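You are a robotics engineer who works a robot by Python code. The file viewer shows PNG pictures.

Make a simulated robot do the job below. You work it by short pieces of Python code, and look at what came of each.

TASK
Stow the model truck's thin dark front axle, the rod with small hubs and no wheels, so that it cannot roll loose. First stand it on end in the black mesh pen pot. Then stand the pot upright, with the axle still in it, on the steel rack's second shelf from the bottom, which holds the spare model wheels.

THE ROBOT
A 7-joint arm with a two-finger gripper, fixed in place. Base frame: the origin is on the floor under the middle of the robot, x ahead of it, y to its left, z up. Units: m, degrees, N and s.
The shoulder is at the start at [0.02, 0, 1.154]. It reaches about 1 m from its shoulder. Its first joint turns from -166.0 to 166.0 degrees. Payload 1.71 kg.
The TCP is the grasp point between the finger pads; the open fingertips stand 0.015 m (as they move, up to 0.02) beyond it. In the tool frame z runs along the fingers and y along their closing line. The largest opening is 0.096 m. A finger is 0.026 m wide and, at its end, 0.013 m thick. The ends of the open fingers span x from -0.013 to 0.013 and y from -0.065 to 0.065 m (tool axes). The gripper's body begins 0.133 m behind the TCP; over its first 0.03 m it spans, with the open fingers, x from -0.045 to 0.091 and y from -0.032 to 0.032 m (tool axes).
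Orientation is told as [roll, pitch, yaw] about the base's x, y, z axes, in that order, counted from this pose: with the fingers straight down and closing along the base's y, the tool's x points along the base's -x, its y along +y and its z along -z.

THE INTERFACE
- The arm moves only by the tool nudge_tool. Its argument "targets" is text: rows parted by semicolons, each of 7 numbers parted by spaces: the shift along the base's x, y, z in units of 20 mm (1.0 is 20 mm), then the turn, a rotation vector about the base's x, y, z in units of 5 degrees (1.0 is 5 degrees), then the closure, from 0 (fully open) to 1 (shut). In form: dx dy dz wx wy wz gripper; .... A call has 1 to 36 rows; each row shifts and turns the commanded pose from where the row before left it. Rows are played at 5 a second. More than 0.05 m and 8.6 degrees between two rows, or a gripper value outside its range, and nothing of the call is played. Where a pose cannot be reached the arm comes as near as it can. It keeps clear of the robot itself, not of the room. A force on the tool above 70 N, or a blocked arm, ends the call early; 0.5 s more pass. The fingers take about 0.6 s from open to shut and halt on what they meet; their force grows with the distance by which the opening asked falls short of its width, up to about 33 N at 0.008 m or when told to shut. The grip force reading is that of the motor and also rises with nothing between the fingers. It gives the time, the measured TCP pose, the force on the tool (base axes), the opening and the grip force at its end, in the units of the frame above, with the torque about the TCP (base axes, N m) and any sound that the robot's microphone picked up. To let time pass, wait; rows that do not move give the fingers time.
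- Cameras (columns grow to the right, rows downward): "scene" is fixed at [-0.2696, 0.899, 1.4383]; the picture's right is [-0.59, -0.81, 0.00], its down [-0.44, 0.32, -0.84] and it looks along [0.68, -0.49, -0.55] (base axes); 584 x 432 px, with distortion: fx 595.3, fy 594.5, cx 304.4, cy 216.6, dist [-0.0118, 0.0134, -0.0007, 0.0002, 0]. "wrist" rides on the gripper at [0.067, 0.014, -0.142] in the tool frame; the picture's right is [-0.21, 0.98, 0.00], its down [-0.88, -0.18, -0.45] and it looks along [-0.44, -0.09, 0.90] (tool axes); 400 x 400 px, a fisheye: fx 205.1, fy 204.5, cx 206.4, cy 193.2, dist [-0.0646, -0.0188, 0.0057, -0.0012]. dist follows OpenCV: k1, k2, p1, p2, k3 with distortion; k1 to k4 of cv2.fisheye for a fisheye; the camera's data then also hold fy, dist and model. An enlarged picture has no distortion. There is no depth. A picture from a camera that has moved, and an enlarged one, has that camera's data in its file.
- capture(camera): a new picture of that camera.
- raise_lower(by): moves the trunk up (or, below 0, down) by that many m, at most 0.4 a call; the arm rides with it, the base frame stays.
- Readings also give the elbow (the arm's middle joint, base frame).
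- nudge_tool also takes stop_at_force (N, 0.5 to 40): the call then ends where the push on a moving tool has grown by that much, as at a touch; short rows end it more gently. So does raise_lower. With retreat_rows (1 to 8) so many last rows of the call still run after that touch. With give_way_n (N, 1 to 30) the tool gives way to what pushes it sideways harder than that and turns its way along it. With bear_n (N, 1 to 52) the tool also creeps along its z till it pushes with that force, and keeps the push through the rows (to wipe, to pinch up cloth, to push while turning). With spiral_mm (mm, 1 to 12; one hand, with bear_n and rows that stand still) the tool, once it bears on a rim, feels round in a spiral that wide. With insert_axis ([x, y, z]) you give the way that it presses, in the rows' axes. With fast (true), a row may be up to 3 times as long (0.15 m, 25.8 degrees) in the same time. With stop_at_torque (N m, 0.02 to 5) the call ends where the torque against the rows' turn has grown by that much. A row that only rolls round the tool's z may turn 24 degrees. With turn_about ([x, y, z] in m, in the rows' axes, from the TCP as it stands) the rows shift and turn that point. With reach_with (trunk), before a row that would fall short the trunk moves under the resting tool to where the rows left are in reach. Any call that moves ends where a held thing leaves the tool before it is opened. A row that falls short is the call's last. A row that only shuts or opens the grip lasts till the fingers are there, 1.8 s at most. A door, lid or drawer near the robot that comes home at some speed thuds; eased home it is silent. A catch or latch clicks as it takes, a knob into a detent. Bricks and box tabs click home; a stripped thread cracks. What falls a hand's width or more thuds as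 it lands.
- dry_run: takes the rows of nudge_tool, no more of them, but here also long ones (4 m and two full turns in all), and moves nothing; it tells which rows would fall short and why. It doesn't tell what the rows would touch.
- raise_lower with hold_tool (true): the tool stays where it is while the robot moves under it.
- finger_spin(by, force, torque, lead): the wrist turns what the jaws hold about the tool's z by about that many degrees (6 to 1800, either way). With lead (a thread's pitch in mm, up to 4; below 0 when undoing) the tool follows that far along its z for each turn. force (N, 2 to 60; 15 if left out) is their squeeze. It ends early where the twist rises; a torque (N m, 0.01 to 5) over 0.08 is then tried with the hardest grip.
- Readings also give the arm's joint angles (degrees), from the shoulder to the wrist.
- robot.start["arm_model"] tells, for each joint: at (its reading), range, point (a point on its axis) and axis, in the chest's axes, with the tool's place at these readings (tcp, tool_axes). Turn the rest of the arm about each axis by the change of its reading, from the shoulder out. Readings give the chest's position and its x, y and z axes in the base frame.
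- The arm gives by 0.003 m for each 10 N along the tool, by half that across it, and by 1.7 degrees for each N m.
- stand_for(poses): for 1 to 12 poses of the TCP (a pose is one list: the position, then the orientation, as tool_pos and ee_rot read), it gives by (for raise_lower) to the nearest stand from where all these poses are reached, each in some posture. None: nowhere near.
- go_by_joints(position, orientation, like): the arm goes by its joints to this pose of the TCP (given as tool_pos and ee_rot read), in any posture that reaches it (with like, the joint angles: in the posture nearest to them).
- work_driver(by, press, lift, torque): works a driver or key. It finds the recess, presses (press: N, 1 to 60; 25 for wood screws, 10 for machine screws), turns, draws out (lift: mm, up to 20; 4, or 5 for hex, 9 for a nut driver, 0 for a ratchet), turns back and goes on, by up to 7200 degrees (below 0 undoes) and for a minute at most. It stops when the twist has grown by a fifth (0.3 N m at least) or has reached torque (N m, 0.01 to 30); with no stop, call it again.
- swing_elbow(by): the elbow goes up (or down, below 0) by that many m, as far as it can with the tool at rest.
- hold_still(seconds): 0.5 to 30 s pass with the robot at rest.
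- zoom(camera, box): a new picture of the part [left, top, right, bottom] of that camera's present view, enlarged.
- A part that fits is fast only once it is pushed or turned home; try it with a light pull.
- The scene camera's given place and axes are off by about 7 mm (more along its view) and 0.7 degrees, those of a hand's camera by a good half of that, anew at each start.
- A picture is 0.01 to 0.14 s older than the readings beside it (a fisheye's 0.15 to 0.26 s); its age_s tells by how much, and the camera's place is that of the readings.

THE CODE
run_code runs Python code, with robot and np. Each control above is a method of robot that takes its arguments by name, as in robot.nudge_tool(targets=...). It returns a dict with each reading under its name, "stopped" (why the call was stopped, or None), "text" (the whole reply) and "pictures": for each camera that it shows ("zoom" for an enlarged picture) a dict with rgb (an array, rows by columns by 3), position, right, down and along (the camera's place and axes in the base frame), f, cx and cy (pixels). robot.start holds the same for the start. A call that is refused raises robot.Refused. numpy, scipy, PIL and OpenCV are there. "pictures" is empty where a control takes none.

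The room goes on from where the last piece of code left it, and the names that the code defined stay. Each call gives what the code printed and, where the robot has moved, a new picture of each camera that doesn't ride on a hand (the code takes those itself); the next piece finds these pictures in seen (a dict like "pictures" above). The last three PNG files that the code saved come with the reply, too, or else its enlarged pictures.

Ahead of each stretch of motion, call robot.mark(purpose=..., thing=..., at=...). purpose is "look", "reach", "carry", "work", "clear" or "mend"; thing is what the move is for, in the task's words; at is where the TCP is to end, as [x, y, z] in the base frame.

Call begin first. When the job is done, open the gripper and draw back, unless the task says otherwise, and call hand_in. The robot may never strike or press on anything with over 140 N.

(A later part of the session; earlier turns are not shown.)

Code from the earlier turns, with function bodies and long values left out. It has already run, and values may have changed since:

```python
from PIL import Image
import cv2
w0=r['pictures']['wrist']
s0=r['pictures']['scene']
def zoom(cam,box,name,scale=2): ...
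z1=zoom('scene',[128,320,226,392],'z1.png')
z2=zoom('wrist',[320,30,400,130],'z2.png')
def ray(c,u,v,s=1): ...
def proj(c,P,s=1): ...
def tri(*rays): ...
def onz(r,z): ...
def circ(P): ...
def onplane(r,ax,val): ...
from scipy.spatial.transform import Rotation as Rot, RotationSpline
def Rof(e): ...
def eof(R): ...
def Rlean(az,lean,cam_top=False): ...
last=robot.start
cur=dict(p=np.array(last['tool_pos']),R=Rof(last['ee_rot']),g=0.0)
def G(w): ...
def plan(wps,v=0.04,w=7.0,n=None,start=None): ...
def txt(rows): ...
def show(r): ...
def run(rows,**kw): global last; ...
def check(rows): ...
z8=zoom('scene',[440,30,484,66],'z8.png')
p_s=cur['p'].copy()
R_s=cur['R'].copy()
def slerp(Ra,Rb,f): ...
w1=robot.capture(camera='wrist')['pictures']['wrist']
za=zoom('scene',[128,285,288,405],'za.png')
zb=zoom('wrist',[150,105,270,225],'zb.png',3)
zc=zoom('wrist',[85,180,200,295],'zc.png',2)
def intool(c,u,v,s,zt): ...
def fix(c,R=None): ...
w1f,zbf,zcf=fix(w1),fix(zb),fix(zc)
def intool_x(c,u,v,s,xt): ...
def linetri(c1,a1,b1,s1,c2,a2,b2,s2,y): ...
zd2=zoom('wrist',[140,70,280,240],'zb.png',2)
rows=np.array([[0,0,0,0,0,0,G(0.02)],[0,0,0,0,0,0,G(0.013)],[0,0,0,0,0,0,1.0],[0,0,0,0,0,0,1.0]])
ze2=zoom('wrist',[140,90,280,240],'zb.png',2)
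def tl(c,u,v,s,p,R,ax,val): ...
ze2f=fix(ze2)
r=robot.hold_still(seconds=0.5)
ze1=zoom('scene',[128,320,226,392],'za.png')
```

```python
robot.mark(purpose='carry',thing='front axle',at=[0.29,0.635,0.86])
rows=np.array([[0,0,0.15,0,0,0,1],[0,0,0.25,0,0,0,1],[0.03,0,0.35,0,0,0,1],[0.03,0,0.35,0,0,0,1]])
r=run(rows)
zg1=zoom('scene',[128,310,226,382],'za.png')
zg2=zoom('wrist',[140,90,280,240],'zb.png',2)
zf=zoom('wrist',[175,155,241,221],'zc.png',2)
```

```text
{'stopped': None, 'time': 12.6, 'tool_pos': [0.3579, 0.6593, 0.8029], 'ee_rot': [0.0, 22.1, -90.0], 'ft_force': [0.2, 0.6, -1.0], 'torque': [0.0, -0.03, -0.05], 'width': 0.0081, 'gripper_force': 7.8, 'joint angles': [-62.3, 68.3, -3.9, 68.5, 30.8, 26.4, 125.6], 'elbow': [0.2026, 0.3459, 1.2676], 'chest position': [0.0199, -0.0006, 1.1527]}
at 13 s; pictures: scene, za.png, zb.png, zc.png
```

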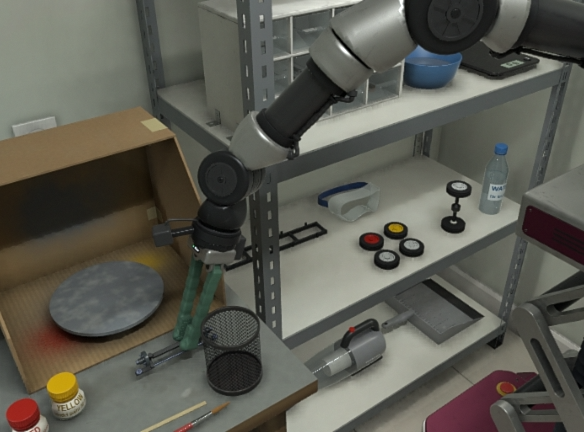

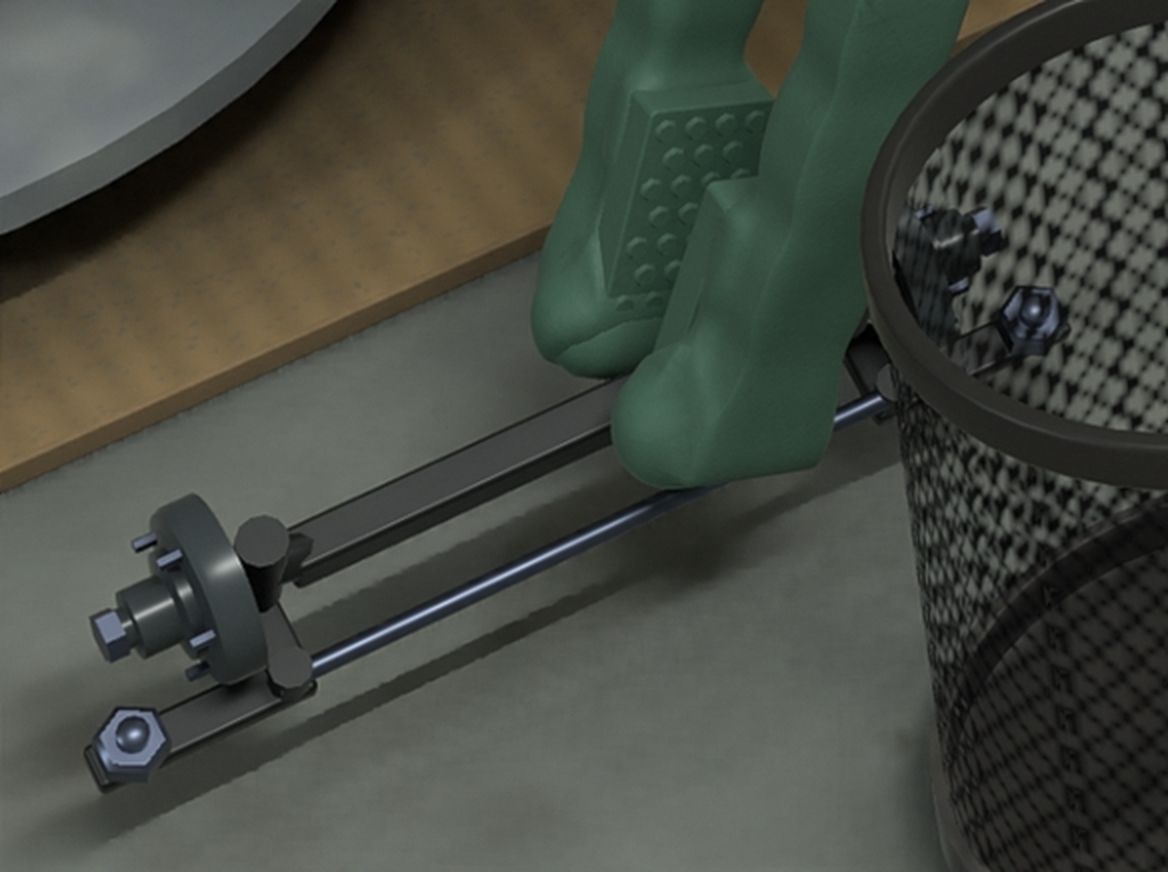

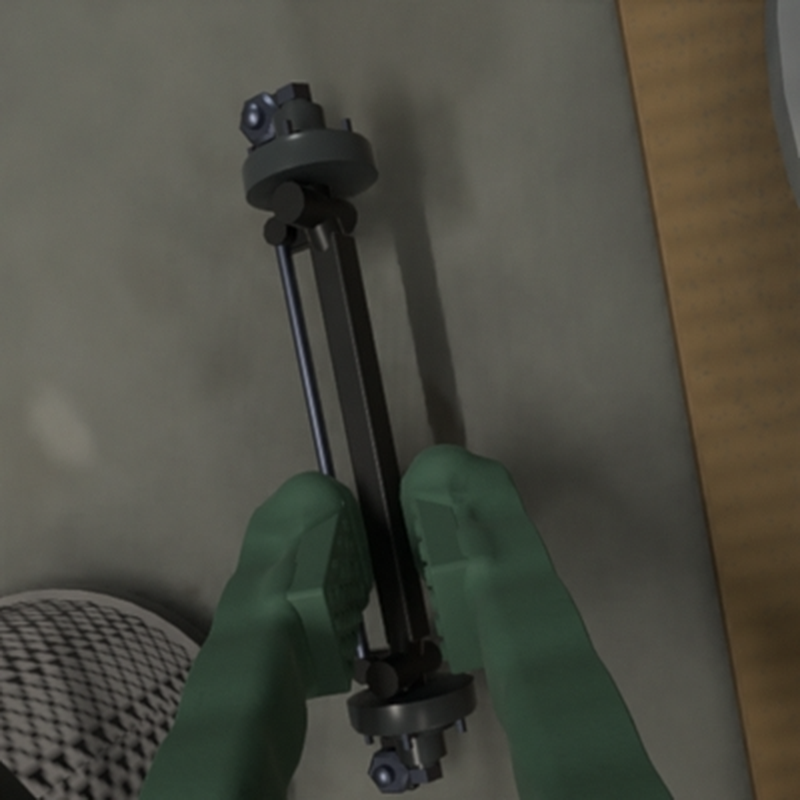

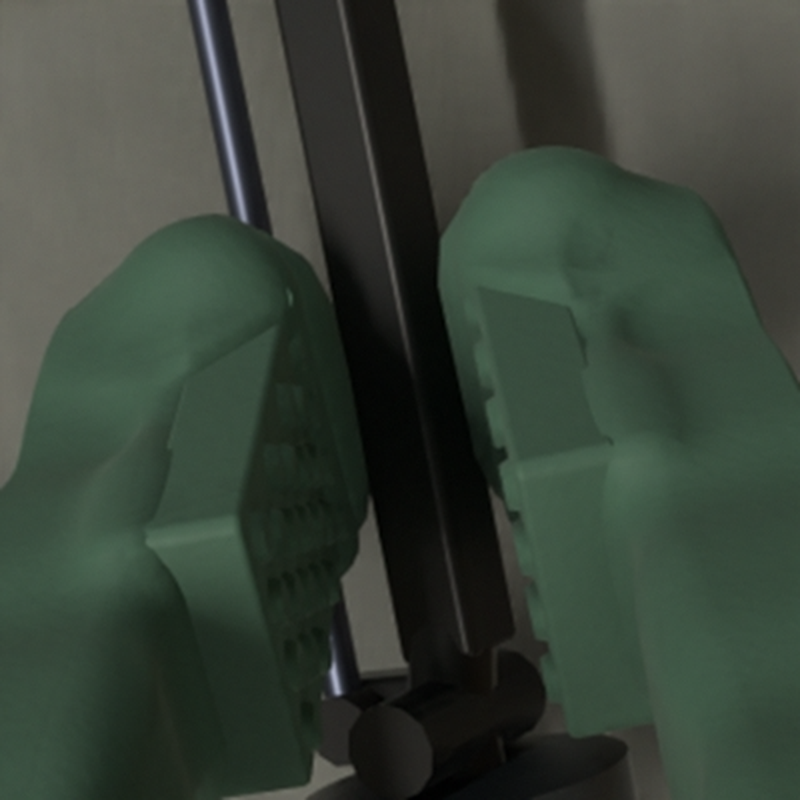

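```python
zg2f=fix(zg2)
AX={}
for n,a,b in [('nut far',(133,733),(255,117)),('nut near',(1035,310),(385,773)),('king far',(263,541),(288,202)),('ball far',(290,666),(277,233)),('end far',(107,632),(295,96))]:
    Pp,e=tri(ray(zg1,*a,2),ray(zg2f,*b,2)); AX[n]=cur['R'].T@(Pp-cur['p']); print(n,Pp,AX[n],e)
ad=AX['nut far']-AX['nut near']; ad/=np.linalg.norm(ad); print(ad)
foot=AX['nut far']+0.004*ad+np.array([-0.002,0.003,0.005]); head=foot-0.1326*ad
hubfar=AX['end far']-0.0125*ad; hubnear=hubfar-0.093*ad
pot=np.array([0.2815,0.6268]); zr=0.862
az=45; h=np.array([np.cos(np.radians(az)),np.sin(np.radians(az)),0])
Ri=Rlean(az,56)
pre=np.r_[pot,0.882]-Ri@((foot+AX['end far'])/2)-0.004*h
print('pre',pre,eof(Ri))
wps=[([0.362,0.659,0.87],slerp(cur['R'],Ri,0.03),1),([0.345,0.652,0.955],slerp(cur['R'],Ri,0.35),1),([0.312,0.645,0.992],slerp(cur['R'],Ri,0.8),1),(pre,Ri,1)]
rows,P,R=plan(wps,v=0.025,w=6.5)
check(rows)
for p,Rm in zip(P,R.as_matrix()):
    f,hd=p+Rm@foot,p+Rm@head
    print(p,'foot',f,round(np.hypot(*(f[:2]-pot)),3),'head',hd,'wrist',p-0.257*Rm[:,2])
```

```text
nut far [0.3484 0.7446 0.7854] [ 0.0725 -0.0095  0.0484] [0.0004, 0.0004]
nut near [0.3485 0.6199 0.7841] [-0.0435 -0.0094  0.0026] [0.0012, 0.0012]
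king far [0.3531 0.7234 0.8009] [ 0.0586 -0.0048  0.026 ] [0.0003, 0.0003]
ball far [0.3482 0.7241 0.7839] [ 0.0529 -0.0097  0.042 ] [0.0001, 0.0001]
end far [0.3571 0.7429 0.7941] [ 0.0741 -0.0008  0.0397] [0.0004, 0.0004]
[ 0.9302 -0.0013  0.3671]
pre [0.2777 0.6282 0.9699] [  0. -56.  45.]
27 rows; max step 0.022814249251611986 7.98854264252812
every row is in reach
[0.3579 0.6593 0.8029] foot [0.3514 0.7487 0.78  ] 0.14 head [0.3516 0.6161 0.7787] wrist [0.3579 0.5626 1.041 ]
[0.3583 0.6593 0.8077] foot [0.3516 0.7486 0.7847] 0.141 head [0.3522 0.616  0.7836] wrist [0.358  0.5629 1.046 ]
[0.3595 0.6593 0.8222] foot [0.3521 0.7485 0.7989] 0.141 head [0.354  0.6159 0.7981] wrist [0.3583 0.5636 1.0607]
[0.3611 0.6592 0.8449] foot [0.3527 0.7481 0.8211] 0.141 head [0.3564 0.6156 0.821 ] wrist [0.3585 0.5646 1.0839]
[0.362  0.659  0.8674] foot [0.3518 0.7475 0.8426] 0.14 head [0.3589 0.6151 0.8438] wrist [0.3568 0.5664 1.107 ]
[0.3616 0.6587 0.8843] foot [0.3484 0.7463 0.8577] 0.137 head [0.3613 0.6144 0.8613] wrist [0.3517 0.5693 1.1251]
[0.3601 0.6579 0.8998] foot [0.3427 0.7439 0.8706] 0.132 head [0.364  0.6132 0.8779] wrist [0.3431 0.573  1.1418]
[0.3578 0.6569 0.914 ] foot [0.3355 0.7404 0.881 ] 0.126 head [0.3667 0.6121 0.8937] wrist [0.3315 0.5769 1.1568]
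[0.355  0.6557 0.9265] foot [0.3277 0.7357 0.8892] 0.118 head [0.3695 0.6114 0.9085] wrist [0.3175 0.5803 1.1694]
[0.3518 0.6544 0.9375] foot [0.3199 0.7301 0.895 ] 0.11 head [0.3721 0.6113 0.9224] wrist [0.3018 0.5829 1.1792]
[0.3486 0.6532 0.9466] foot [0.3129 0.7238 0.8987] 0.102 head [0.3745 0.6121 0.935 ] wrist [0.2855 0.5842 1.186 ]
[0.3455 0.6522 0.9538] foot [0.3071 0.7171 0.9004] 0.094 head [0.3764 0.6137 0.946 ] wrist [0.2695 0.5843 1.1898]
[0.3428 0.6514 0.9597] foot [0.3027 0.7105 0.901 ] 0.086 head [0.3778 0.616  0.9558] wrist [0.2546 0.5831 1.1913]
[0.3401 0.6507 0.9654] foot [0.2993 0.7041 0.9017] 0.079 head [0.3785 0.6188 0.9654] wrist [0.2408 0.5809 1.1919]
[0.3374 0.6502 0.9707] foot [0.2969 0.6978 0.9026] 0.073 head [0.3783 0.6219 0.9746] wrist [0.228  0.5777 1.1917]
[0.3345 0.6497 0.9757] foot [0.2951 0.6917 0.9034] 0.066 head [0.3774 0.6252 0.9833] wrist [0.2162 0.5736 1.1908]
[0.3316 0.6492 0.9802] foot [0.2939 0.6858 0.9041] 0.06 head [0.3757 0.6287 0.9914] wrist [0.2053 0.5688 1.1891]
[0.3284 0.6486 0.9841] foot [0.2932 0.6801 0.9046] 0.055 head [0.3732 0.6322 0.9988] wrist [0.1952 0.5632 1.1866]
[0.325  0.648  0.9873] foot [0.2928 0.6745 0.9048] 0.049 head [0.3699 0.6357 1.0054] wrist [0.1858 0.5569 1.1832]
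[0.3212 0.6472 0.9898] foot [0.2926 0.6689 0.9046] 0.044 head [0.3657 0.6391 1.0111] wrist [0.177  0.5498 1.1788]
[0.3171 0.6463 0.9914] foot [0.2926 0.6634 0.9039] 0.038 head [0.3605 0.6424 1.0158] wrist [0.1687 0.542  1.1735]
[0.3125 0.6451 0.992 ] foot [0.2927 0.6579 0.9026] 0.033 head [0.3542 0.6455 1.0194] wrist [0.161  0.5333 1.167 ]
[0.3068 0.6431 0.9907] foot [0.2924 0.6519 0.8998] 0.027 head [0.3464 0.6478 1.0208] wrist [0.1534 0.5233 1.1585]
[0.2996 0.6397 0.9868] foot [0.291  0.6448 0.8949] 0.02 head [0.3364 0.6486 1.0194] wrist [0.1454 0.5113 1.1474]
[0.2913 0.6354 0.9809] foot [0.2889 0.6373 0.8884] 0.013 head [0.3247 0.6484 1.0156] wrist [0.1375 0.4981 1.1344]
[0.2838 0.6314 0.975 ] foot [0.2868 0.6311 0.8825] 0.007 head [0.3141 0.6476 1.0113] wrist [0.1315 0.4867 1.1229]
[0.2793 0.629  0.9712] foot [0.2856 0.6275 0.8789] 0.004 head [0.3075 0.6469 1.0083] wrist [0.1281 0.4798 1.1159]
[0.2777 0.6282 0.9699] foot [0.2851 0.6264 0.8777] 0.004 head [0.3053 0.6467 1.0072] wrist [0.1271 0.4775 1.1136]
at 13 s; pictures: scene
```

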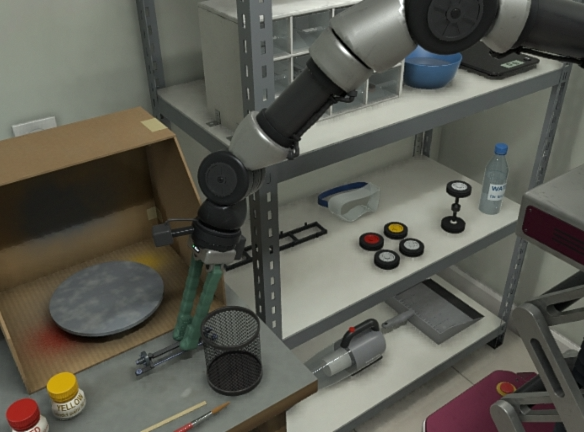

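```python
robot.mark(purpose='carry',thing='front axle',at=[0.28,0.63,0.857])
r=run(rows)
zh1=zoom('scene',[150,215,330,400],'za.png')
w2=robot.capture(camera='wrist')['pictures']['wrist']
Image.fromarray(w2['rgb']).resize((800,800),Image.LANCZOS).save('w1.png')
zh2=zoom('wrist',[110,20,300,230],'zb.png',3)
```

```text
{'stopped': None, 'time': 19.7, 'tool_pos': [0.2785, 0.6262, 0.9691], 'ee_rot': [0.4, -55.8, 45.0], 'ft_force': [0.2, 0.0, -0.3], 'torque': [0.0, -0.02, 0.02], 'width': 0.0081, 'gripper_force': 6.6, 'joint angles': [-78.3, 45.1, 0.9, 111.2, -131.3, 38.8, 157.7], 'elbow': [0.0828, 0.3066, 1.4132], 'chest position': [0.0198, -0.0004, 1.1528]}
at 20 s; pictures: scene, za.png, w1.png, zb.png
```

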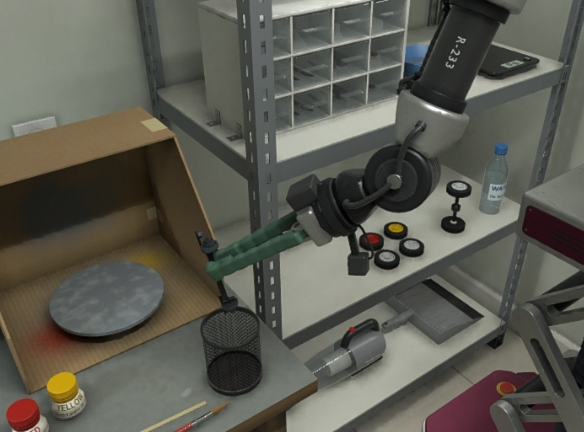

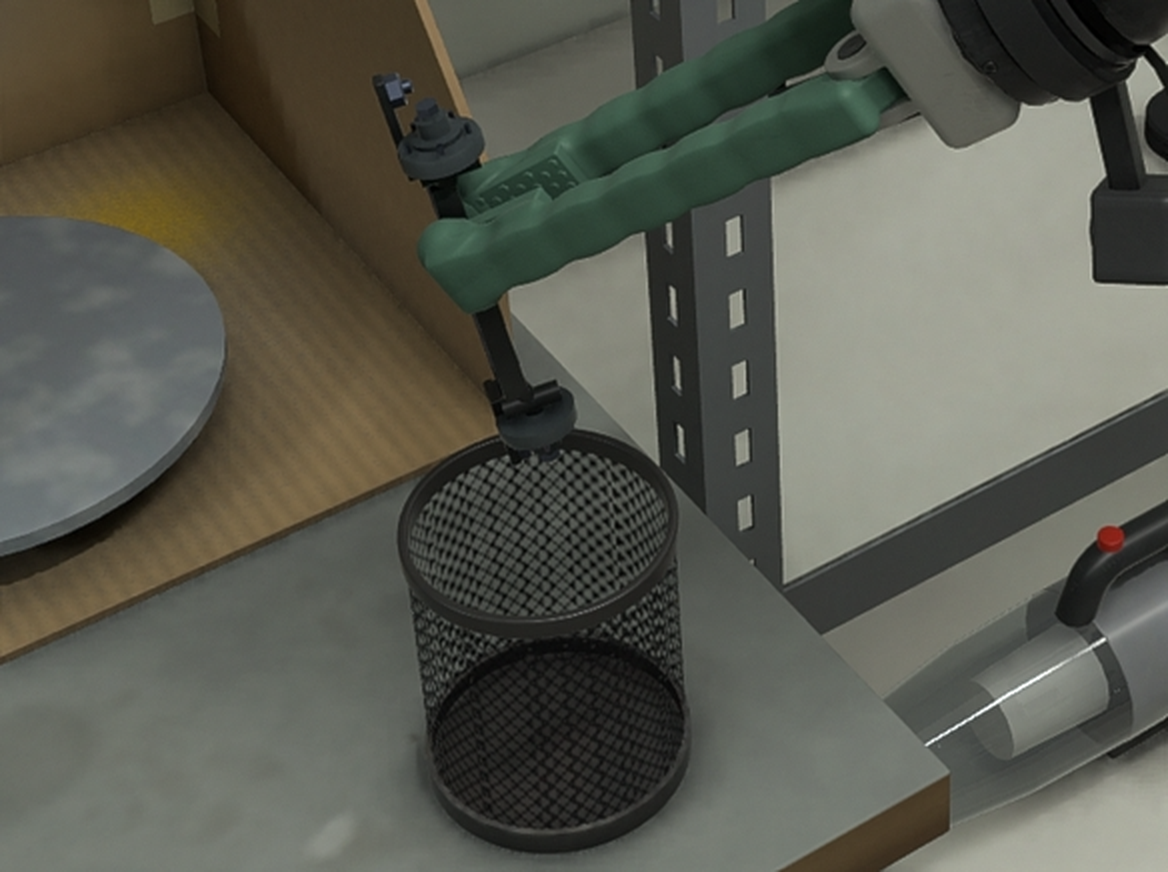

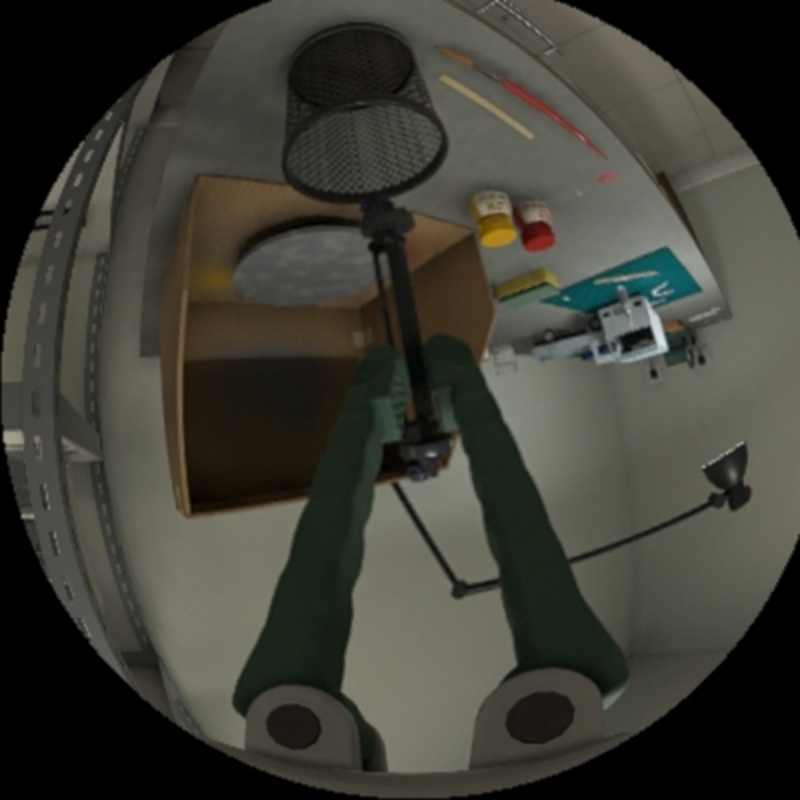

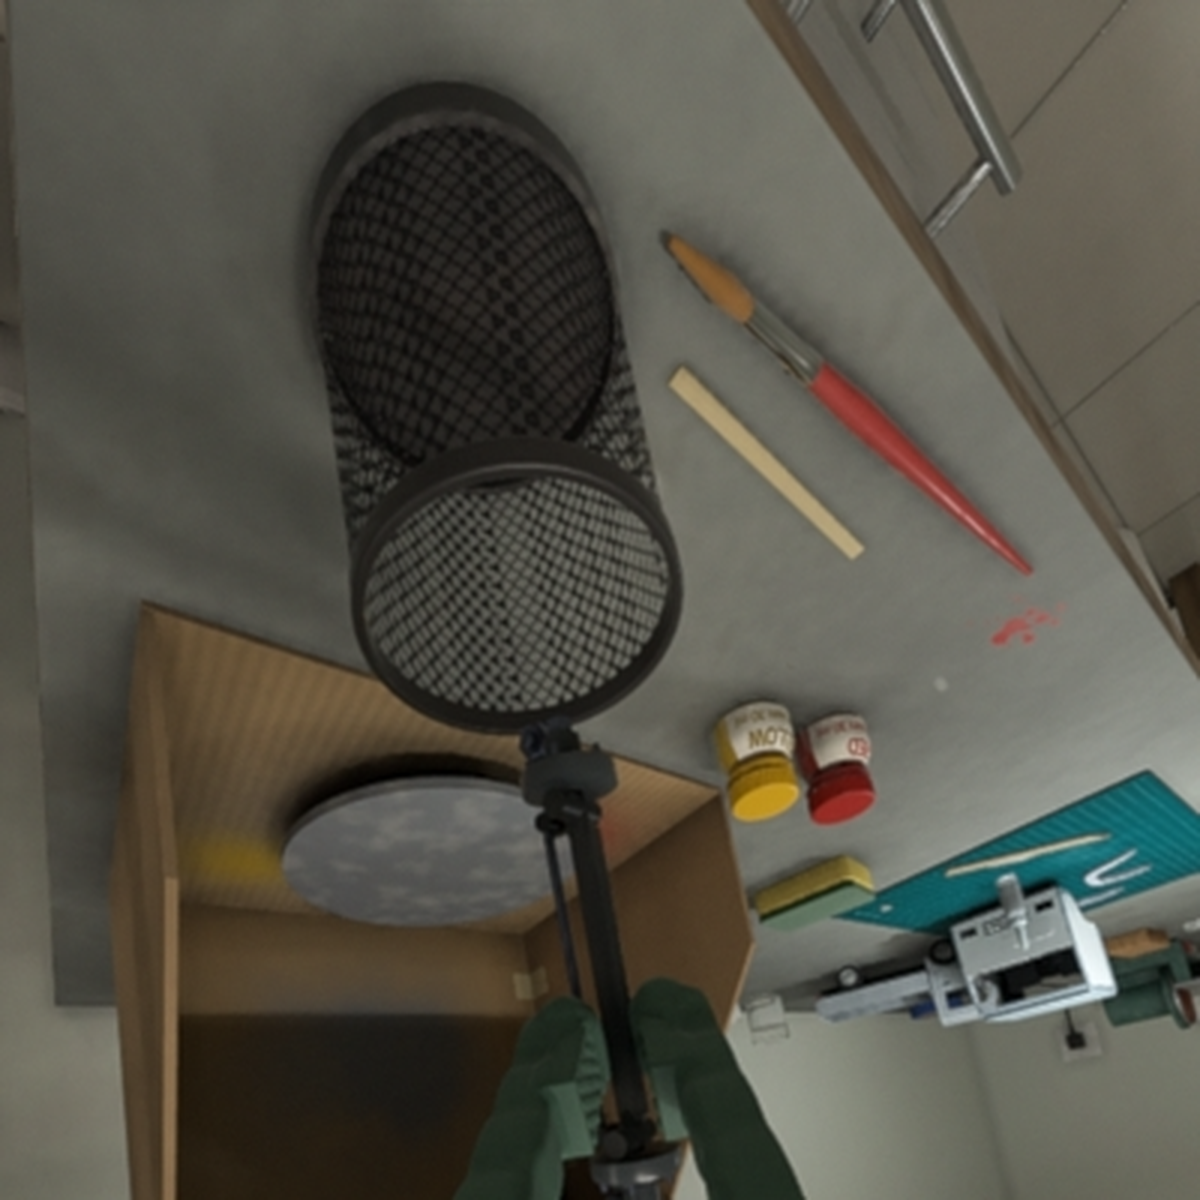

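```python
zh2f=fix(zh2)
from scipy.optimize import least_squares
obs=[(zh2f,3,[(352,600),(385,515),(520,461),(630,490),(682,585),(640,680),(490,734),(400,700)]),
     (za,2,[(529,315),(600,197),(760,151),(900,190),(961,285),(890,400),(730,452),(590,415)]),
     (zcf,2,[(153,380),(220,200),(390,128),(540,175),(670,420),(650,510),(380,643),(220,555)]),
     (zh1,2,[(398,540),(440,460),(555,427),(640,453),(678,515),(630,592),(530,622),(440,596)])]
for z_ in (0.859,0.862,0.865):
    print(z_,[ (lambda c:(c[0],round(c[1],4)))(circ(np.array([onz(ray(c,*p,s),z_) for p in pts]))) for c,s,pts in obs])
am=robot.start['arm_model']
def FK(q,chest=None,axes=None,links=False):
    chest=np.array(last['chest position']) if chest is None else chest
    C=np.array(robot.start['chest axes']).T
    T=np.eye(4); pts=[]
    for i in range(7):
        a=np.array(am['axis'][i]);a/=np.linalg.norm(a);pt=np.array(am['point'][i])
        pts.append(chest+C@(T[:3,:3]@pt+T[:3,3]))
        Rr=Rot.from_rotvec(a*np.radians(q[i]-am['at'][i])).as_matrix(); M=np.eye(4);M[:3,:3]=Rr;M[:3,3]=pt-Rr@pt; T=T@M
    p=chest+C@(T[:3,:3]@np.array(am['tcp'])+T[:3,3]); Rm=C@T[:3,:3]@np.array(am['tool_axes']).T
    return (p,Rm,np.array(pts)) if links else (p,Rm)
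print(FK(last['joint angles'],links=True))
rng=np.array(am['range'])
def IK(p,Rm,q0,j3=None):
    def f(q):
        a,B=FK(q); e=[*(a-p)*1000,*np.degrees(Rot.from_matrix(B@Rm.T).as_rotvec())*5,*(q-q0)*0.01]
        if j3 is not None: e.append(q[2]-j3)
        return e
    s=least_squares(f,np.clip(q0,rng[:,0]+.1,rng[:,1]-.1),bounds=(rng[:,0],rng[:,1])); return s.x,np.abs(s.fun[:6]).max()
q0=np.array(last['joint angles'])
for p,azz,L in [([0.28,0.627,0.84],45,55),([0.33,0.47,0.89],25,55),([0.40,0.33,0.80],5,55),([0.42,0.27,0.68],0,55),([0.58,0.26,0.605],0,55),([0.58,0.26,0.605],-10,55)]:
    q0,e=IK(np.array(p),Rlean(azz,L),q0); pts=FK(q0,links=True)[2]; print(p,q0.round(0),round(e,2),'elbow',pts[3],'wrist',pts[5])
```

```text
0.859 [(array([0.2724, 0.6164]), np.float64(0.04)), (array([0.2824, 0.6266]), np.float64(0.041)), (array([0.2794, 0.6249]), np.float64(0.043)), (array([0.2826, 0.6262]), np.float64(0.0409))]
0.862 [(array([0.2698, 0.6143]), np.float64(0.0391)), (array([0.2795, 0.628 ]), np.float64(0.0408)), (array([0.2812, 0.6258]), np.float64(0.0422)), (array([0.2798, 0.6276]), np.float64(0.0407))]
0.865 [(array([0.2672, 0.6122]), np.float64(0.0382)), (array([0.2767, 0.6294]), np.float64(0.0406)), (array([0.283 , 0.6267]), np.float64(0.0414)), (array([0.2769, 0.629 ]), np.float64(0.0405))]
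(array([0.2643, 0.6256, 0.9746]), array([[-0.3839, -0.7114,  0.5888],
       [-0.3976,  0.7028,  0.5899],
       [-0.8334, -0.0076, -0.5526]]), array([[ 0.0207, -0.0004,  0.9839],
       [ 0.0207, -0.0004,  1.1533],
       [ 0.038 ,  0.0834,  1.2385],
       [ 0.0834,  0.3056,  1.4101],
       [ 0.0976,  0.383 ,  1.3268],
       [ 0.113 ,  0.4739,  1.1167],
       [ 0.1542,  0.5152,  1.078 ]]))
[0.28, 0.627, 0.84] [ -75.   62.    3.  104. -141.   45.  167.] 0.0 elbow [0.118  0.3612 1.306 ] wrist [0.1312 0.4781 0.9875]
[0.33, 0.47, 0.89] [ -66.   52.    8.  125. -130.   57.  172.] 0.0 elbow [0.154  0.3139 1.37  ] wrist [0.1392 0.381  1.0375]
[0.4, 0.33, 0.8] [ -37.   71.   26.  126. -133.   82.  172.] 0.0 elbow [0.323  0.2488 1.2537] wrist [0.1903 0.3116 0.9475]
[0.42, 0.27, 0.68] [ -28.   90.   25.  115. -144.   89.  172.] 0.0 elbow [0.3699 0.2006 1.1186] wrist [0.2095 0.2699 0.8275]
[0.58, 0.26, 0.605] [ -22.   96.   18.   87. -151.   65.  163.] 0.0 elbow [0.3852 0.1567 1.0756] wrist [0.3695 0.2599 0.7525]
[0.58, 0.26, 0.605] [ -23.   97.   22.   82. -140.   67.  160.] 0.0 elbow [0.3785 0.1669 1.0663] wrist [0.3726 0.2965 0.7525]
at 20 s; pictures: none, as the robot has not moved
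```

```python
zi1=zoom('scene',[180,222,278,320],'za.png')
zi2=zoom('wrist',[160,85,250,250],'zb.png',3)
zi3=zoom('wrist',[135,5,245,110],'zc.png',3)
for n in AX: print(n,proj(zi1,cur['p']+cur['R']@AX[n],2),proj(fix(zi2),cur['p']+cur['R']@AX[n],3))
print(zi2['position'],cur['R'].T@(zi2['position']-cur['p']))
print(cur['R'].T@(zh2['position']-cur['p']), R_s.T@(w0['position']-p_s))
```

```text
nut far [617.6521 785.1432] [430.7313 182.5004]
nut near [375.4543 124.8536] [ 613.1568 1091.8257]
king far [668.3896 693.8028] [476.603 301.201]
ball far [573.2223 683.4593] [462.5106 341.542 ]
end far [653.5294 811.6186] [486.4204 153.4485]
[0.1587 0.525  0.9952] [ 0.0663  0.0142 -0.1438]
[ 0.0663  0.0142 -0.1438] [ 0.0675  0.013  -0.1447]
at 20 s; pictures: za.png, zb.png, zc.png
```

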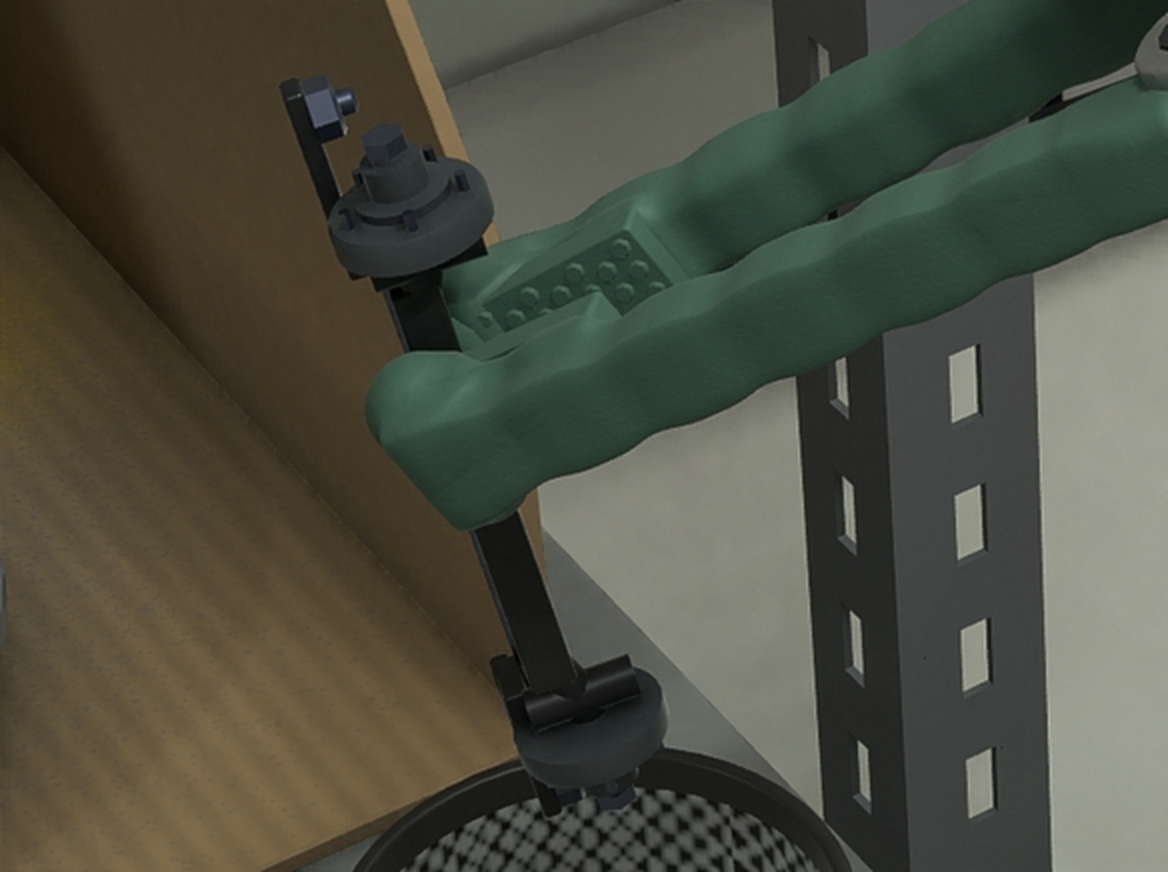

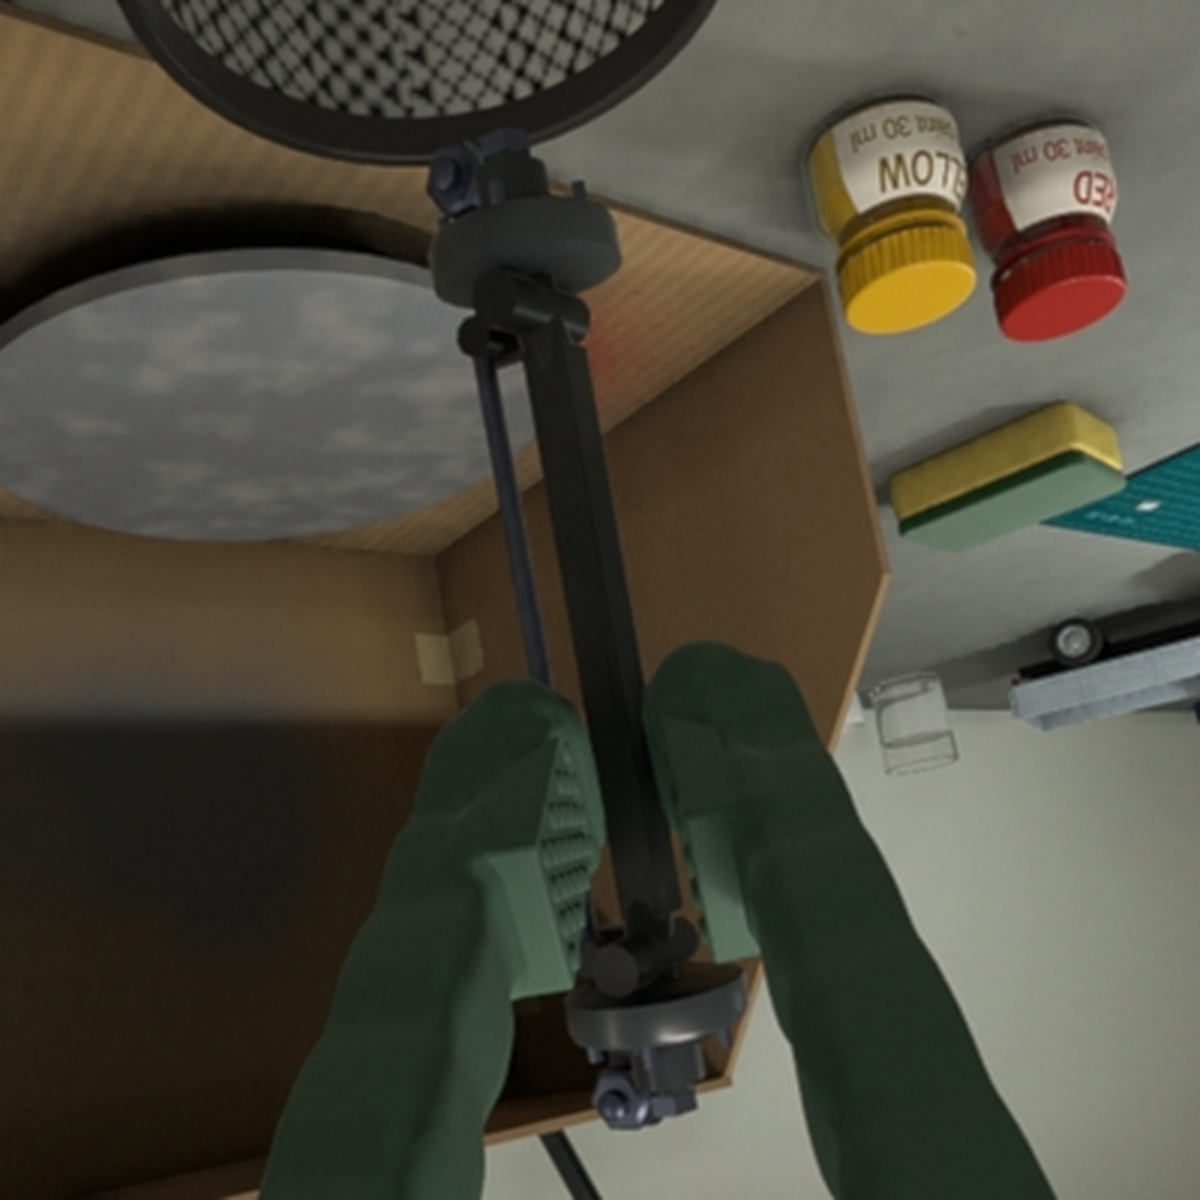

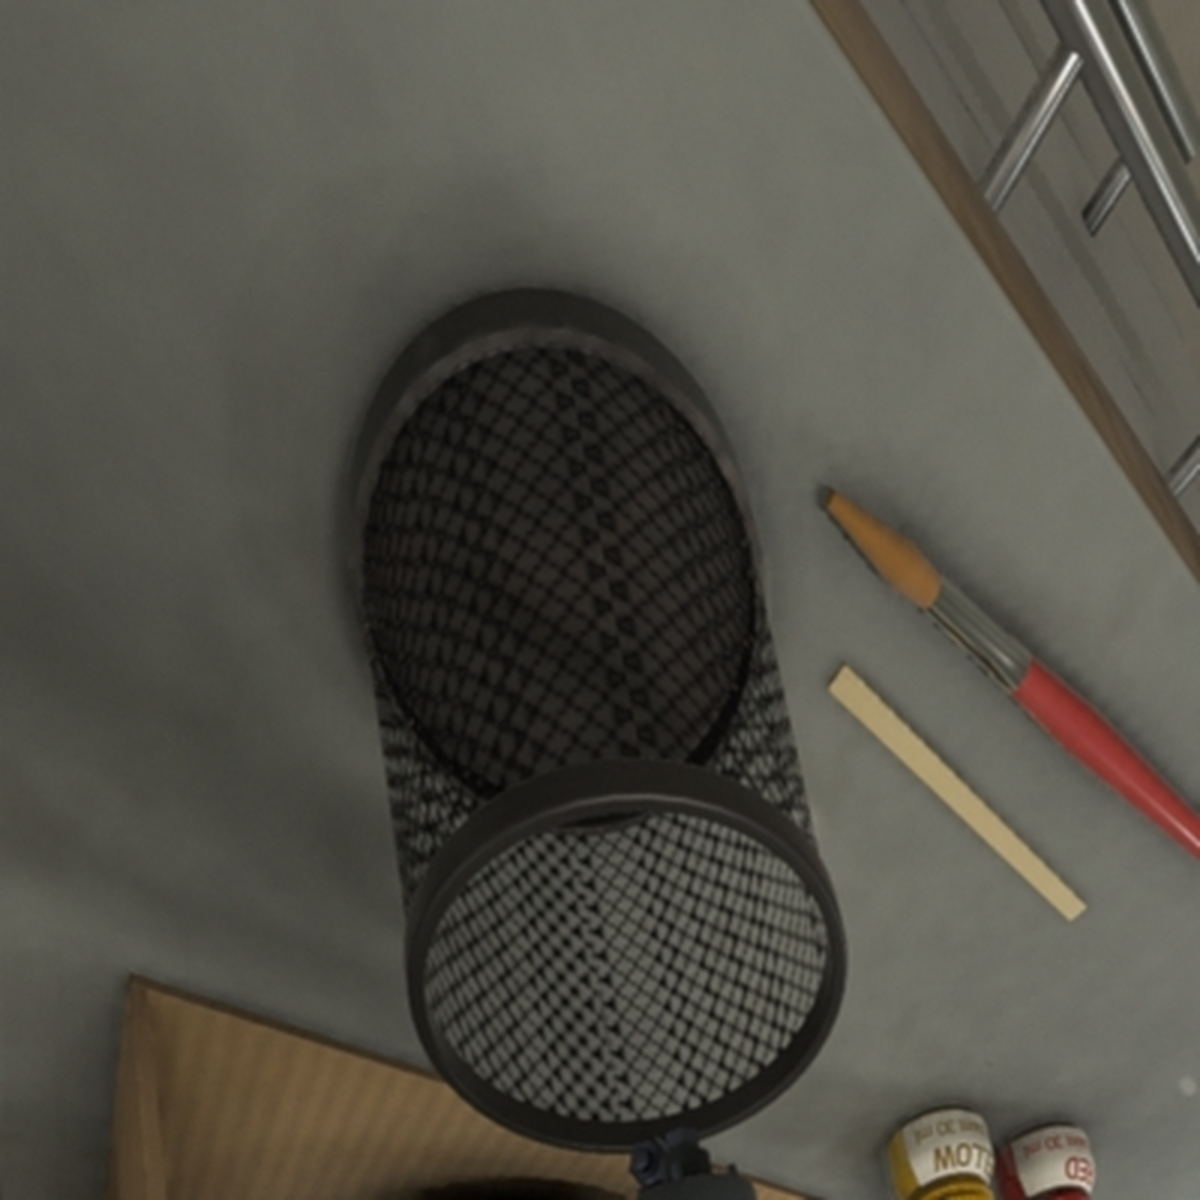

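```python
def adj(c,d):
    c=dict(c); Rr=Rot.from_rotvec(d[3:]).as_matrix()
    c['position']=np.array(c['position'])+d[:3]
    for k in ('right','down','along'): c[k]=Rr@np.array(c[k])
    return c
def CR(c): return np.c_[c['right'],c['down'],c['along']]
# groups: 0 start,1 pregrasp,2 touch,3 lifted,4 now ; None scene
static={
 'stick':[(None,za,567,852,2),(1,zc,462,27,2),(4,zi3,837,675,3)],
 'brush':[(None,za,743,848,2),(1,zc,382,135,2),(4,zi3,830,495,3)],
 'spot':[(None,za,428,780,2),(1,zb,112,640,3),(2,zd2,78,480,2),(3,zg2,60,425,2)],
 'corner':[(None,zh1,948,776,2),(0,z2,402,345,2)],
 'nutn':[(None,z1,1028,256,2),(1,zb,643,1133,3),(2,zd2,401,780,2),(0,z2,466,579,2)],
 'nutf':[(None,z1,140,681,2),(1,zb,466,207,3),(2,zd2,288,208,2),(0,z2,648,535,2)],
 'kingn':[(None,z1,833,207,2),(1,zb,698,975,3),(2,zd2,435,689,2)],
 'kingf':[(None,z1,249,480,2),(1,zb,578,333,3),(2,zd2,355,281,2)],
 'yel':[(None,s0,124,766,2),(1,w1,376,81,2),(4,zi2,910,298,3)],
 'red':[(None,s0,45,820,2),(1,w1,343,41,2),(4,zi2,1063,308,3)],
 'kink':[(None,s0,442,512,2),(4,zh2,172,878,3)],
 'boxc':[(None,za,712,150,2),(4,zi3,133,978,3),(0,z2,358,693,2)],
 'boxl':[(None,s0,58,786,2),(4,zi2,823,271,3),(1,w1,452,71,2)],
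 'boxin':[(None,zh1,207,90,2),(4,zi2,435,556,3)],
}
hand={
 'nut near':[(None,zg1,1035,310,2,3),(3,zg2,385,773,2,3),(None,zi1,352,100,2,4),(4,zi2,617,1105,3,4)],
 'king far':[(None,zg1,263,541,2,3),(3,zg2,288,202,2,3),(None,zi1,633,675,2,4),(4,zi2,494,298,3,4)],
 'end far':[(None,zg1,107,632,2,3),(3,zg2,295,96,2,3),(None,zi1,616,797,2,4),(4,zi2,503,145,3,4)],
 'nut far':[(None,zg1,133,733,2,3),(3,zg2,255,117,2,3),(4,zi2,447,178,3,4)],
 'pad-y -x':[(None,zi1,634,222,2,4),(4,zi2,570,990,3,4),(3,zg2,349,690,2,3)],
 'pad+y -x':[(None,zi1,597,293,2,4),(4,zi2,713,960,3,4),(None,zg1,773,101,2,3),(3,zg2,450,673,2,3)],
 'pad+y +x':[(None,zg1,650,113,2,3),(3,zg2,425,567,2,3),(4,zi2,686,816,3,4)],
 'pad-y +x':[(None,zg1,709,184,2,3),(3,zg2,324,590,2,3),(4,zi2,535,848,3,4)],
}
ref={0:z2,1:zb,2:zd2,3:zg2,4:zi2}
rimobs=[(4,zi3,3,[(406,975),(450,862),(620,792),(770,830),(847,955),(795,1075),(600,1151),(470,1105)]),(None,)+obs[1],(1,zc,2,obs[2][2]),(None,)+obs[3]]
botobs=[(4,zi3,3,[(362,450),(420,340),(535,288),(640,325),(715,420)]),(None,za,2,[(578,690),(640,770),(760,804),(880,778),(950,720),(979,640)])]
sk=list(static);hk=list(hand)
x0=[np.zeros(30)]
for k in sk: x0.append(tri(*[ray(o[1],*o[2:5]) for o in static[k]])[0])
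for k in hk:
    o=hand[k][:2]; Pp=tri(*[ray(a[1],*a[2:5]) for a in o])[0]; c=ref[o[0][5]]; x0.append(CR(c).T@(Pp-c['position']))
x0.append([0.2815,0.6268,0.861,0.041,0.761]); x0=np.concatenate(x0)
def res(x):
    D=x[:30].reshape(5,6); S=x[30:30+3*len(sk)].reshape(-1,3); H=x[30+3*len(sk):-5].reshape(-1,3); pc=x[-5:]
    e=[(D[:,:3]/0.007).ravel(),(D[:,3:]/0.014).ravel()]
    def rr(g,c,u,v,s,Pp,sig):
        c=c if g is None else adj(c,D[g]); o,d=ray(c,u,v,s); return np.cross(Pp-o,d)/sig
    for k,Pp in zip(sk,S):
        for o in static[k]: e.append(rr(*o,Pp,0.0015 if (o[1] is s0 or o[1] is w1 or o[0]==0 or k.startswith('box')) else 0.0005))
    for k,Hc in zip(hk,H):
        for o in hand[k]:
            c=adj(ref[o[5]],D[o[5]]); e.append(rr(*o[:5],c['position']+CR(c)@Hc,0.0005))
    for ob,zz in ((rimobs,pc[2]),(botobs,pc[4])):
        for g,c,s,pts in ob:
            c=c if g is None else adj(c,D[g])
            e.append([(np.hypot(*(onz(ray(c,*p,s),zz)[:2]-pc[:2]))-pc[3])/0.0007 for p in pts])
    return np.concatenate(e)
sol=least_squares(res,x0,loss='soft_l1',x_scale=0.005); x=sol.x
D=x[:30].reshape(5,6); print(np.c_[D[:,:3]*1000,np.degrees(D[:,3:])].round(2)); print('pot',x[-5:],'rms',np.sqrt((sol.fun**2).mean()))
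H=x[30+3*len(sk):-5].reshape(-1,3); c4=adj(zi2,D[4]); W={k:c4['position']+CR(c4)@Hc for k,Hc in zip(hk,H)}
for k in hk: print(k,W[k],cur['R'].T@(W[k]-cur['p']))
print(dict(zip(sk,x[30:30+3*len(sk)].reshape(-1,3))))
```

```text
[[-0.84 -1.46  2.38 -0.02  0.04  0.04]
 [-3.99  3.8  -1.39  0.22 -0.48  0.54]
 [-3.56  4.3  -1.88 -0.07 -0.1   0.18]
 [ 0.07  5.27 -3.53 -0.1   0.33  0.21]
 [ 2.19  5.94  1.51 -0.05 -0.16 -0.11]]
pot [0.2809 0.6269 0.8604 0.0409 0.764 ] rms 2.549825680474487
nut near [0.303  0.6424 1.0099] [-0.0499 -0.0059  0.0008]
king far [0.2733 0.6209 0.9139] [ 0.0499 -0.0002  0.0249]
end far [0.2724 0.6258 0.8933] [0.0652 0.0038 0.0388]
nut far [0.2844 0.6255 0.8901] [ 0.0633 -0.005   0.0474]
pad-y -x [0.2727 0.6149 0.9944] [-0.0141 -0.0037 -0.0243]
pad+y -x [0.2625 0.6266 0.994 ] [-0.0143  0.0117 -0.023 ]
pad+y +x [0.2552 0.619  0.9796] [ 0.0035  0.0116 -0.0237]
pad-y +x [0.2665 0.609  0.9799] [ 0.0027 -0.0035 -0.0232]
{'stick': array([0.2594, 0.6864, 0.7639]), 'brush': array([0.2362, 0.6612, 0.769 ]), 'spot': array([0.2918, 0.7004, 0.7631]), 'corner': array([0.2018, 0.5345, 0.7621]), 'nutn': array([0.3515, 0.6219, 0.7701]), 'nutf': array([0.3512, 0.7445, 0.771 ]), 'kingn': array([0.3629, 0.6429, 0.7824]), 'kingf': array([0.3626, 0.7234, 0.7828]), 'yel': array([0.3626, 0.8434, 0.8145]), 'red': array([0.3473, 0.8984, 0.8142]), 'kink': array([0.4171, 0.5645, 0.8743]), 'boxc': array([0.4189, 0.5637, 0.7646]), 'boxl': array([0.4193, 0.8833, 0.7651]), 'boxin': array([0.3717, 0.6725, 0.907 ])}
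at 20 s; pictures: none, as the robot has not moved
```

```python
i=sk.index('boxin'); x0=np.delete(x,np.s_[30+3*i:33+3*i]); sk.remove('boxin')
sol=least_squares(res,x0,loss='soft_l1',x_scale=0.005); x=sol.x
D=x[:30].reshape(5,6); print(np.c_[D[:,:3]*1000,np.degrees(D[:,3:])].round(2)); print('pot',x[-5:],'rms',np.sqrt((sol.fun**2).mean()))
H=x[30+3*len(sk):-5].reshape(-1,3); c4=adj(zi2,D[4]); W={k:c4['position']+CR(c4)@Hc for k,Hc in zip(hk,H)}
padc=np.mean([W[k] for k in hk if k.startswith('pad')],0)
tcp_true=padc+0.0205*cur['R'][:,2]; off=tcp_true-cur['p']; print('off',off)
A2={k:cur['R'].T@(W[k]-tcp_true) for k in hk}; print(A2)
camtool=cur['R'].T@(c4['position']-tcp_true); print('cam in tool',camtool)
pot=x[-5:-3].copy(); zr=x[-3]; zdesk=x[-1]
ad=A2['nut far']-A2['nut near']; print(np.linalg.norm(ad)); ad/=np.linalg.norm(ad); print(ad)
foot=A2['nut far']+0.004*ad+np.array([-0.002,0.003,0.005])
for L in (48,51,54):
    Rf=Rlean(45,L); t=np.r_[pot,0]+0.002*h; t[2]=zdesk+0.002-(Rf@foot)[2]
    zz=(zr-t[2]-Rf[2,0]*0.0095)/Rf[2,2]
    out=[]
    for q in ([0.0095,0.028,zz],[-0.01,0.028,0.015],[0.011,0.028,0.015]):
        w_=t+Rf@q; out.append((round(np.hypot(*(w_[:2]-pot)),4),round(w_[2],4)))
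    f=t+Rf@foot; a=-Rf@ad; e=f+a*(zr-f[2])/a[2]
    print(L,t,out,'foot h',(f-np.r_[pot,0])@h,'plate line at rim',np.hypot(*(e[:2]-pot)),'cam housing',t+Rf@[0.095,0,-0.16])
```

```text
[[-0.65 -1.86  2.28 -0.05  0.02  0.02]
 [-3.27  3.49 -1.96  0.24 -0.48  0.55]
 [-2.92  4.07 -2.44 -0.07 -0.12  0.19]
 [ 0.57  5.09 -4.07 -0.11  0.28  0.21]
 [ 3.    5.44  0.89 -0.02 -0.11 -0.08]]
pot [0.2815 0.6266 0.8597 0.041  0.7632] rms 0.5644276294186072
off [-0.0016  0.0029  0.0057]
{'nut near': array([-0.0444, -0.01  ,  0.0039]), 'king far': array([ 0.0555, -0.0042,  0.0279]), 'end far': array([ 0.0709, -0.0001,  0.0419]), 'nut far': array([ 0.069 , -0.0089,  0.0505]), 'pad-y -x': array([-0.0086, -0.0077, -0.0212]), 'pad+y -x': array([-0.0088,  0.0077, -0.02  ]), 'pad+y +x': array([ 0.0091,  0.0075, -0.0207]), 'pad-y +x': array([ 0.0083, -0.0075, -0.0201])}
cam in tool [ 0.0673  0.0127 -0.1369]
0.12251752392687919
[0.925  0.0086 0.38  ]
48 [0.2829 0.628  0.8559] [(np.float64(0.0325), np.float64(0.8597)), (np.float64(0.0343), np.float64(0.8533)), (np.float64(0.0286), np.float64(0.8377))] foot h -0.0029066600400427327 plate line at rim 0.03160914697725468 cam housing [0.1539 0.499  0.8923]
51 [0.2829 0.628  0.856 ] [(np.float64(0.0331), np.float64(0.8597)), (np.float64(0.0344), np.float64(0.8543)), (np.float64(0.0288), np.float64(0.838))] foot h 0.001845200896580565 plate line at rim 0.03089122270246446 cam housing [0.1527 0.4978 0.8829]
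54 [0.2829 0.628  0.8559] [(np.float64(0.0341), np.float64(0.8597)), (np.float64(0.0344), np.float64(0.8552)), (np.float64(0.029), np.float64(0.8382))] foot h 0.006597486126786518 plate line at rim 0.030340177328895004 cam housing [0.1519 0.497  0.8731]
at 20 s; pictures: none, as the robot has not moved
```

```python
Rf=Rlean(45,49)
tf=np.array([0.2829,0.628,0.856])-off
robot.mark(purpose='carry',thing='front axle',at=[round(float(a),4) for a in tf])
rows,P,R=plan([(tf+[0,0,0.011],Rf,1)],v=0.018)
r=run(rows)
def fix(c,R=None):
    c=dict(c); R=cur['R']; c['position']=cur['p']+off+R@camtool; return c
def overlay(c,name,s,extra=(),center=None,zs=None):
    im=np.array(Image.open(name)).copy(); th=np.linspace(0,2*np.pi,48)
    cc=pot if center is None else center
    for z_ in (zs or (zr,zdesk)):
        for p in proj(c,np.c_[cc[0]+.041*np.cos(th),cc[1]+.041*np.sin(th),np.full(48,z_)],s): cv2.circle(im,(int(p[0]),int(p[1])),2,(255,60,60),-1)
    for q in extra:
        p=proj(c,q,s); cv2.circle(im,(int(p[0]),int(p[1])),4,(255,255,0),1)
    Image.fromarray(im).save(name)
zj1=zoom('scene',[165,280,315,400],'za.png')
zj2=zoom('wrist',[125,50,285,250],'zb.png',3)
ex=[cur['p']+off+cur['R']@A2[k] for k in hk]
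overlay(zj1,'za.png',2,ex); overlay(fix(zj2),'zb.png',3,ex)
```

```text
{'stopped': None, 'time': 21.7, 'tool_pos': [0.2853, 0.6256, 0.8625], 'ee_rot': [-0.3, -49.2, 44.9], 'ft_force': [-1.3, 0.4, 0.1], 'torque': [0.0, -0.01, -0.02], 'width': 0.0081, 'gripper_force': 6.4, 'joint angles': [-70.0, 57.4, 9.8, 104.8, -132.1, 40.9, 153.8], 'elbow': [0.1368, 0.3421, 1.3379], 'chest position': [0.0191, 0.0003, 1.1531]}
at 22 s; pictures: scene, za.png, zb.png
```

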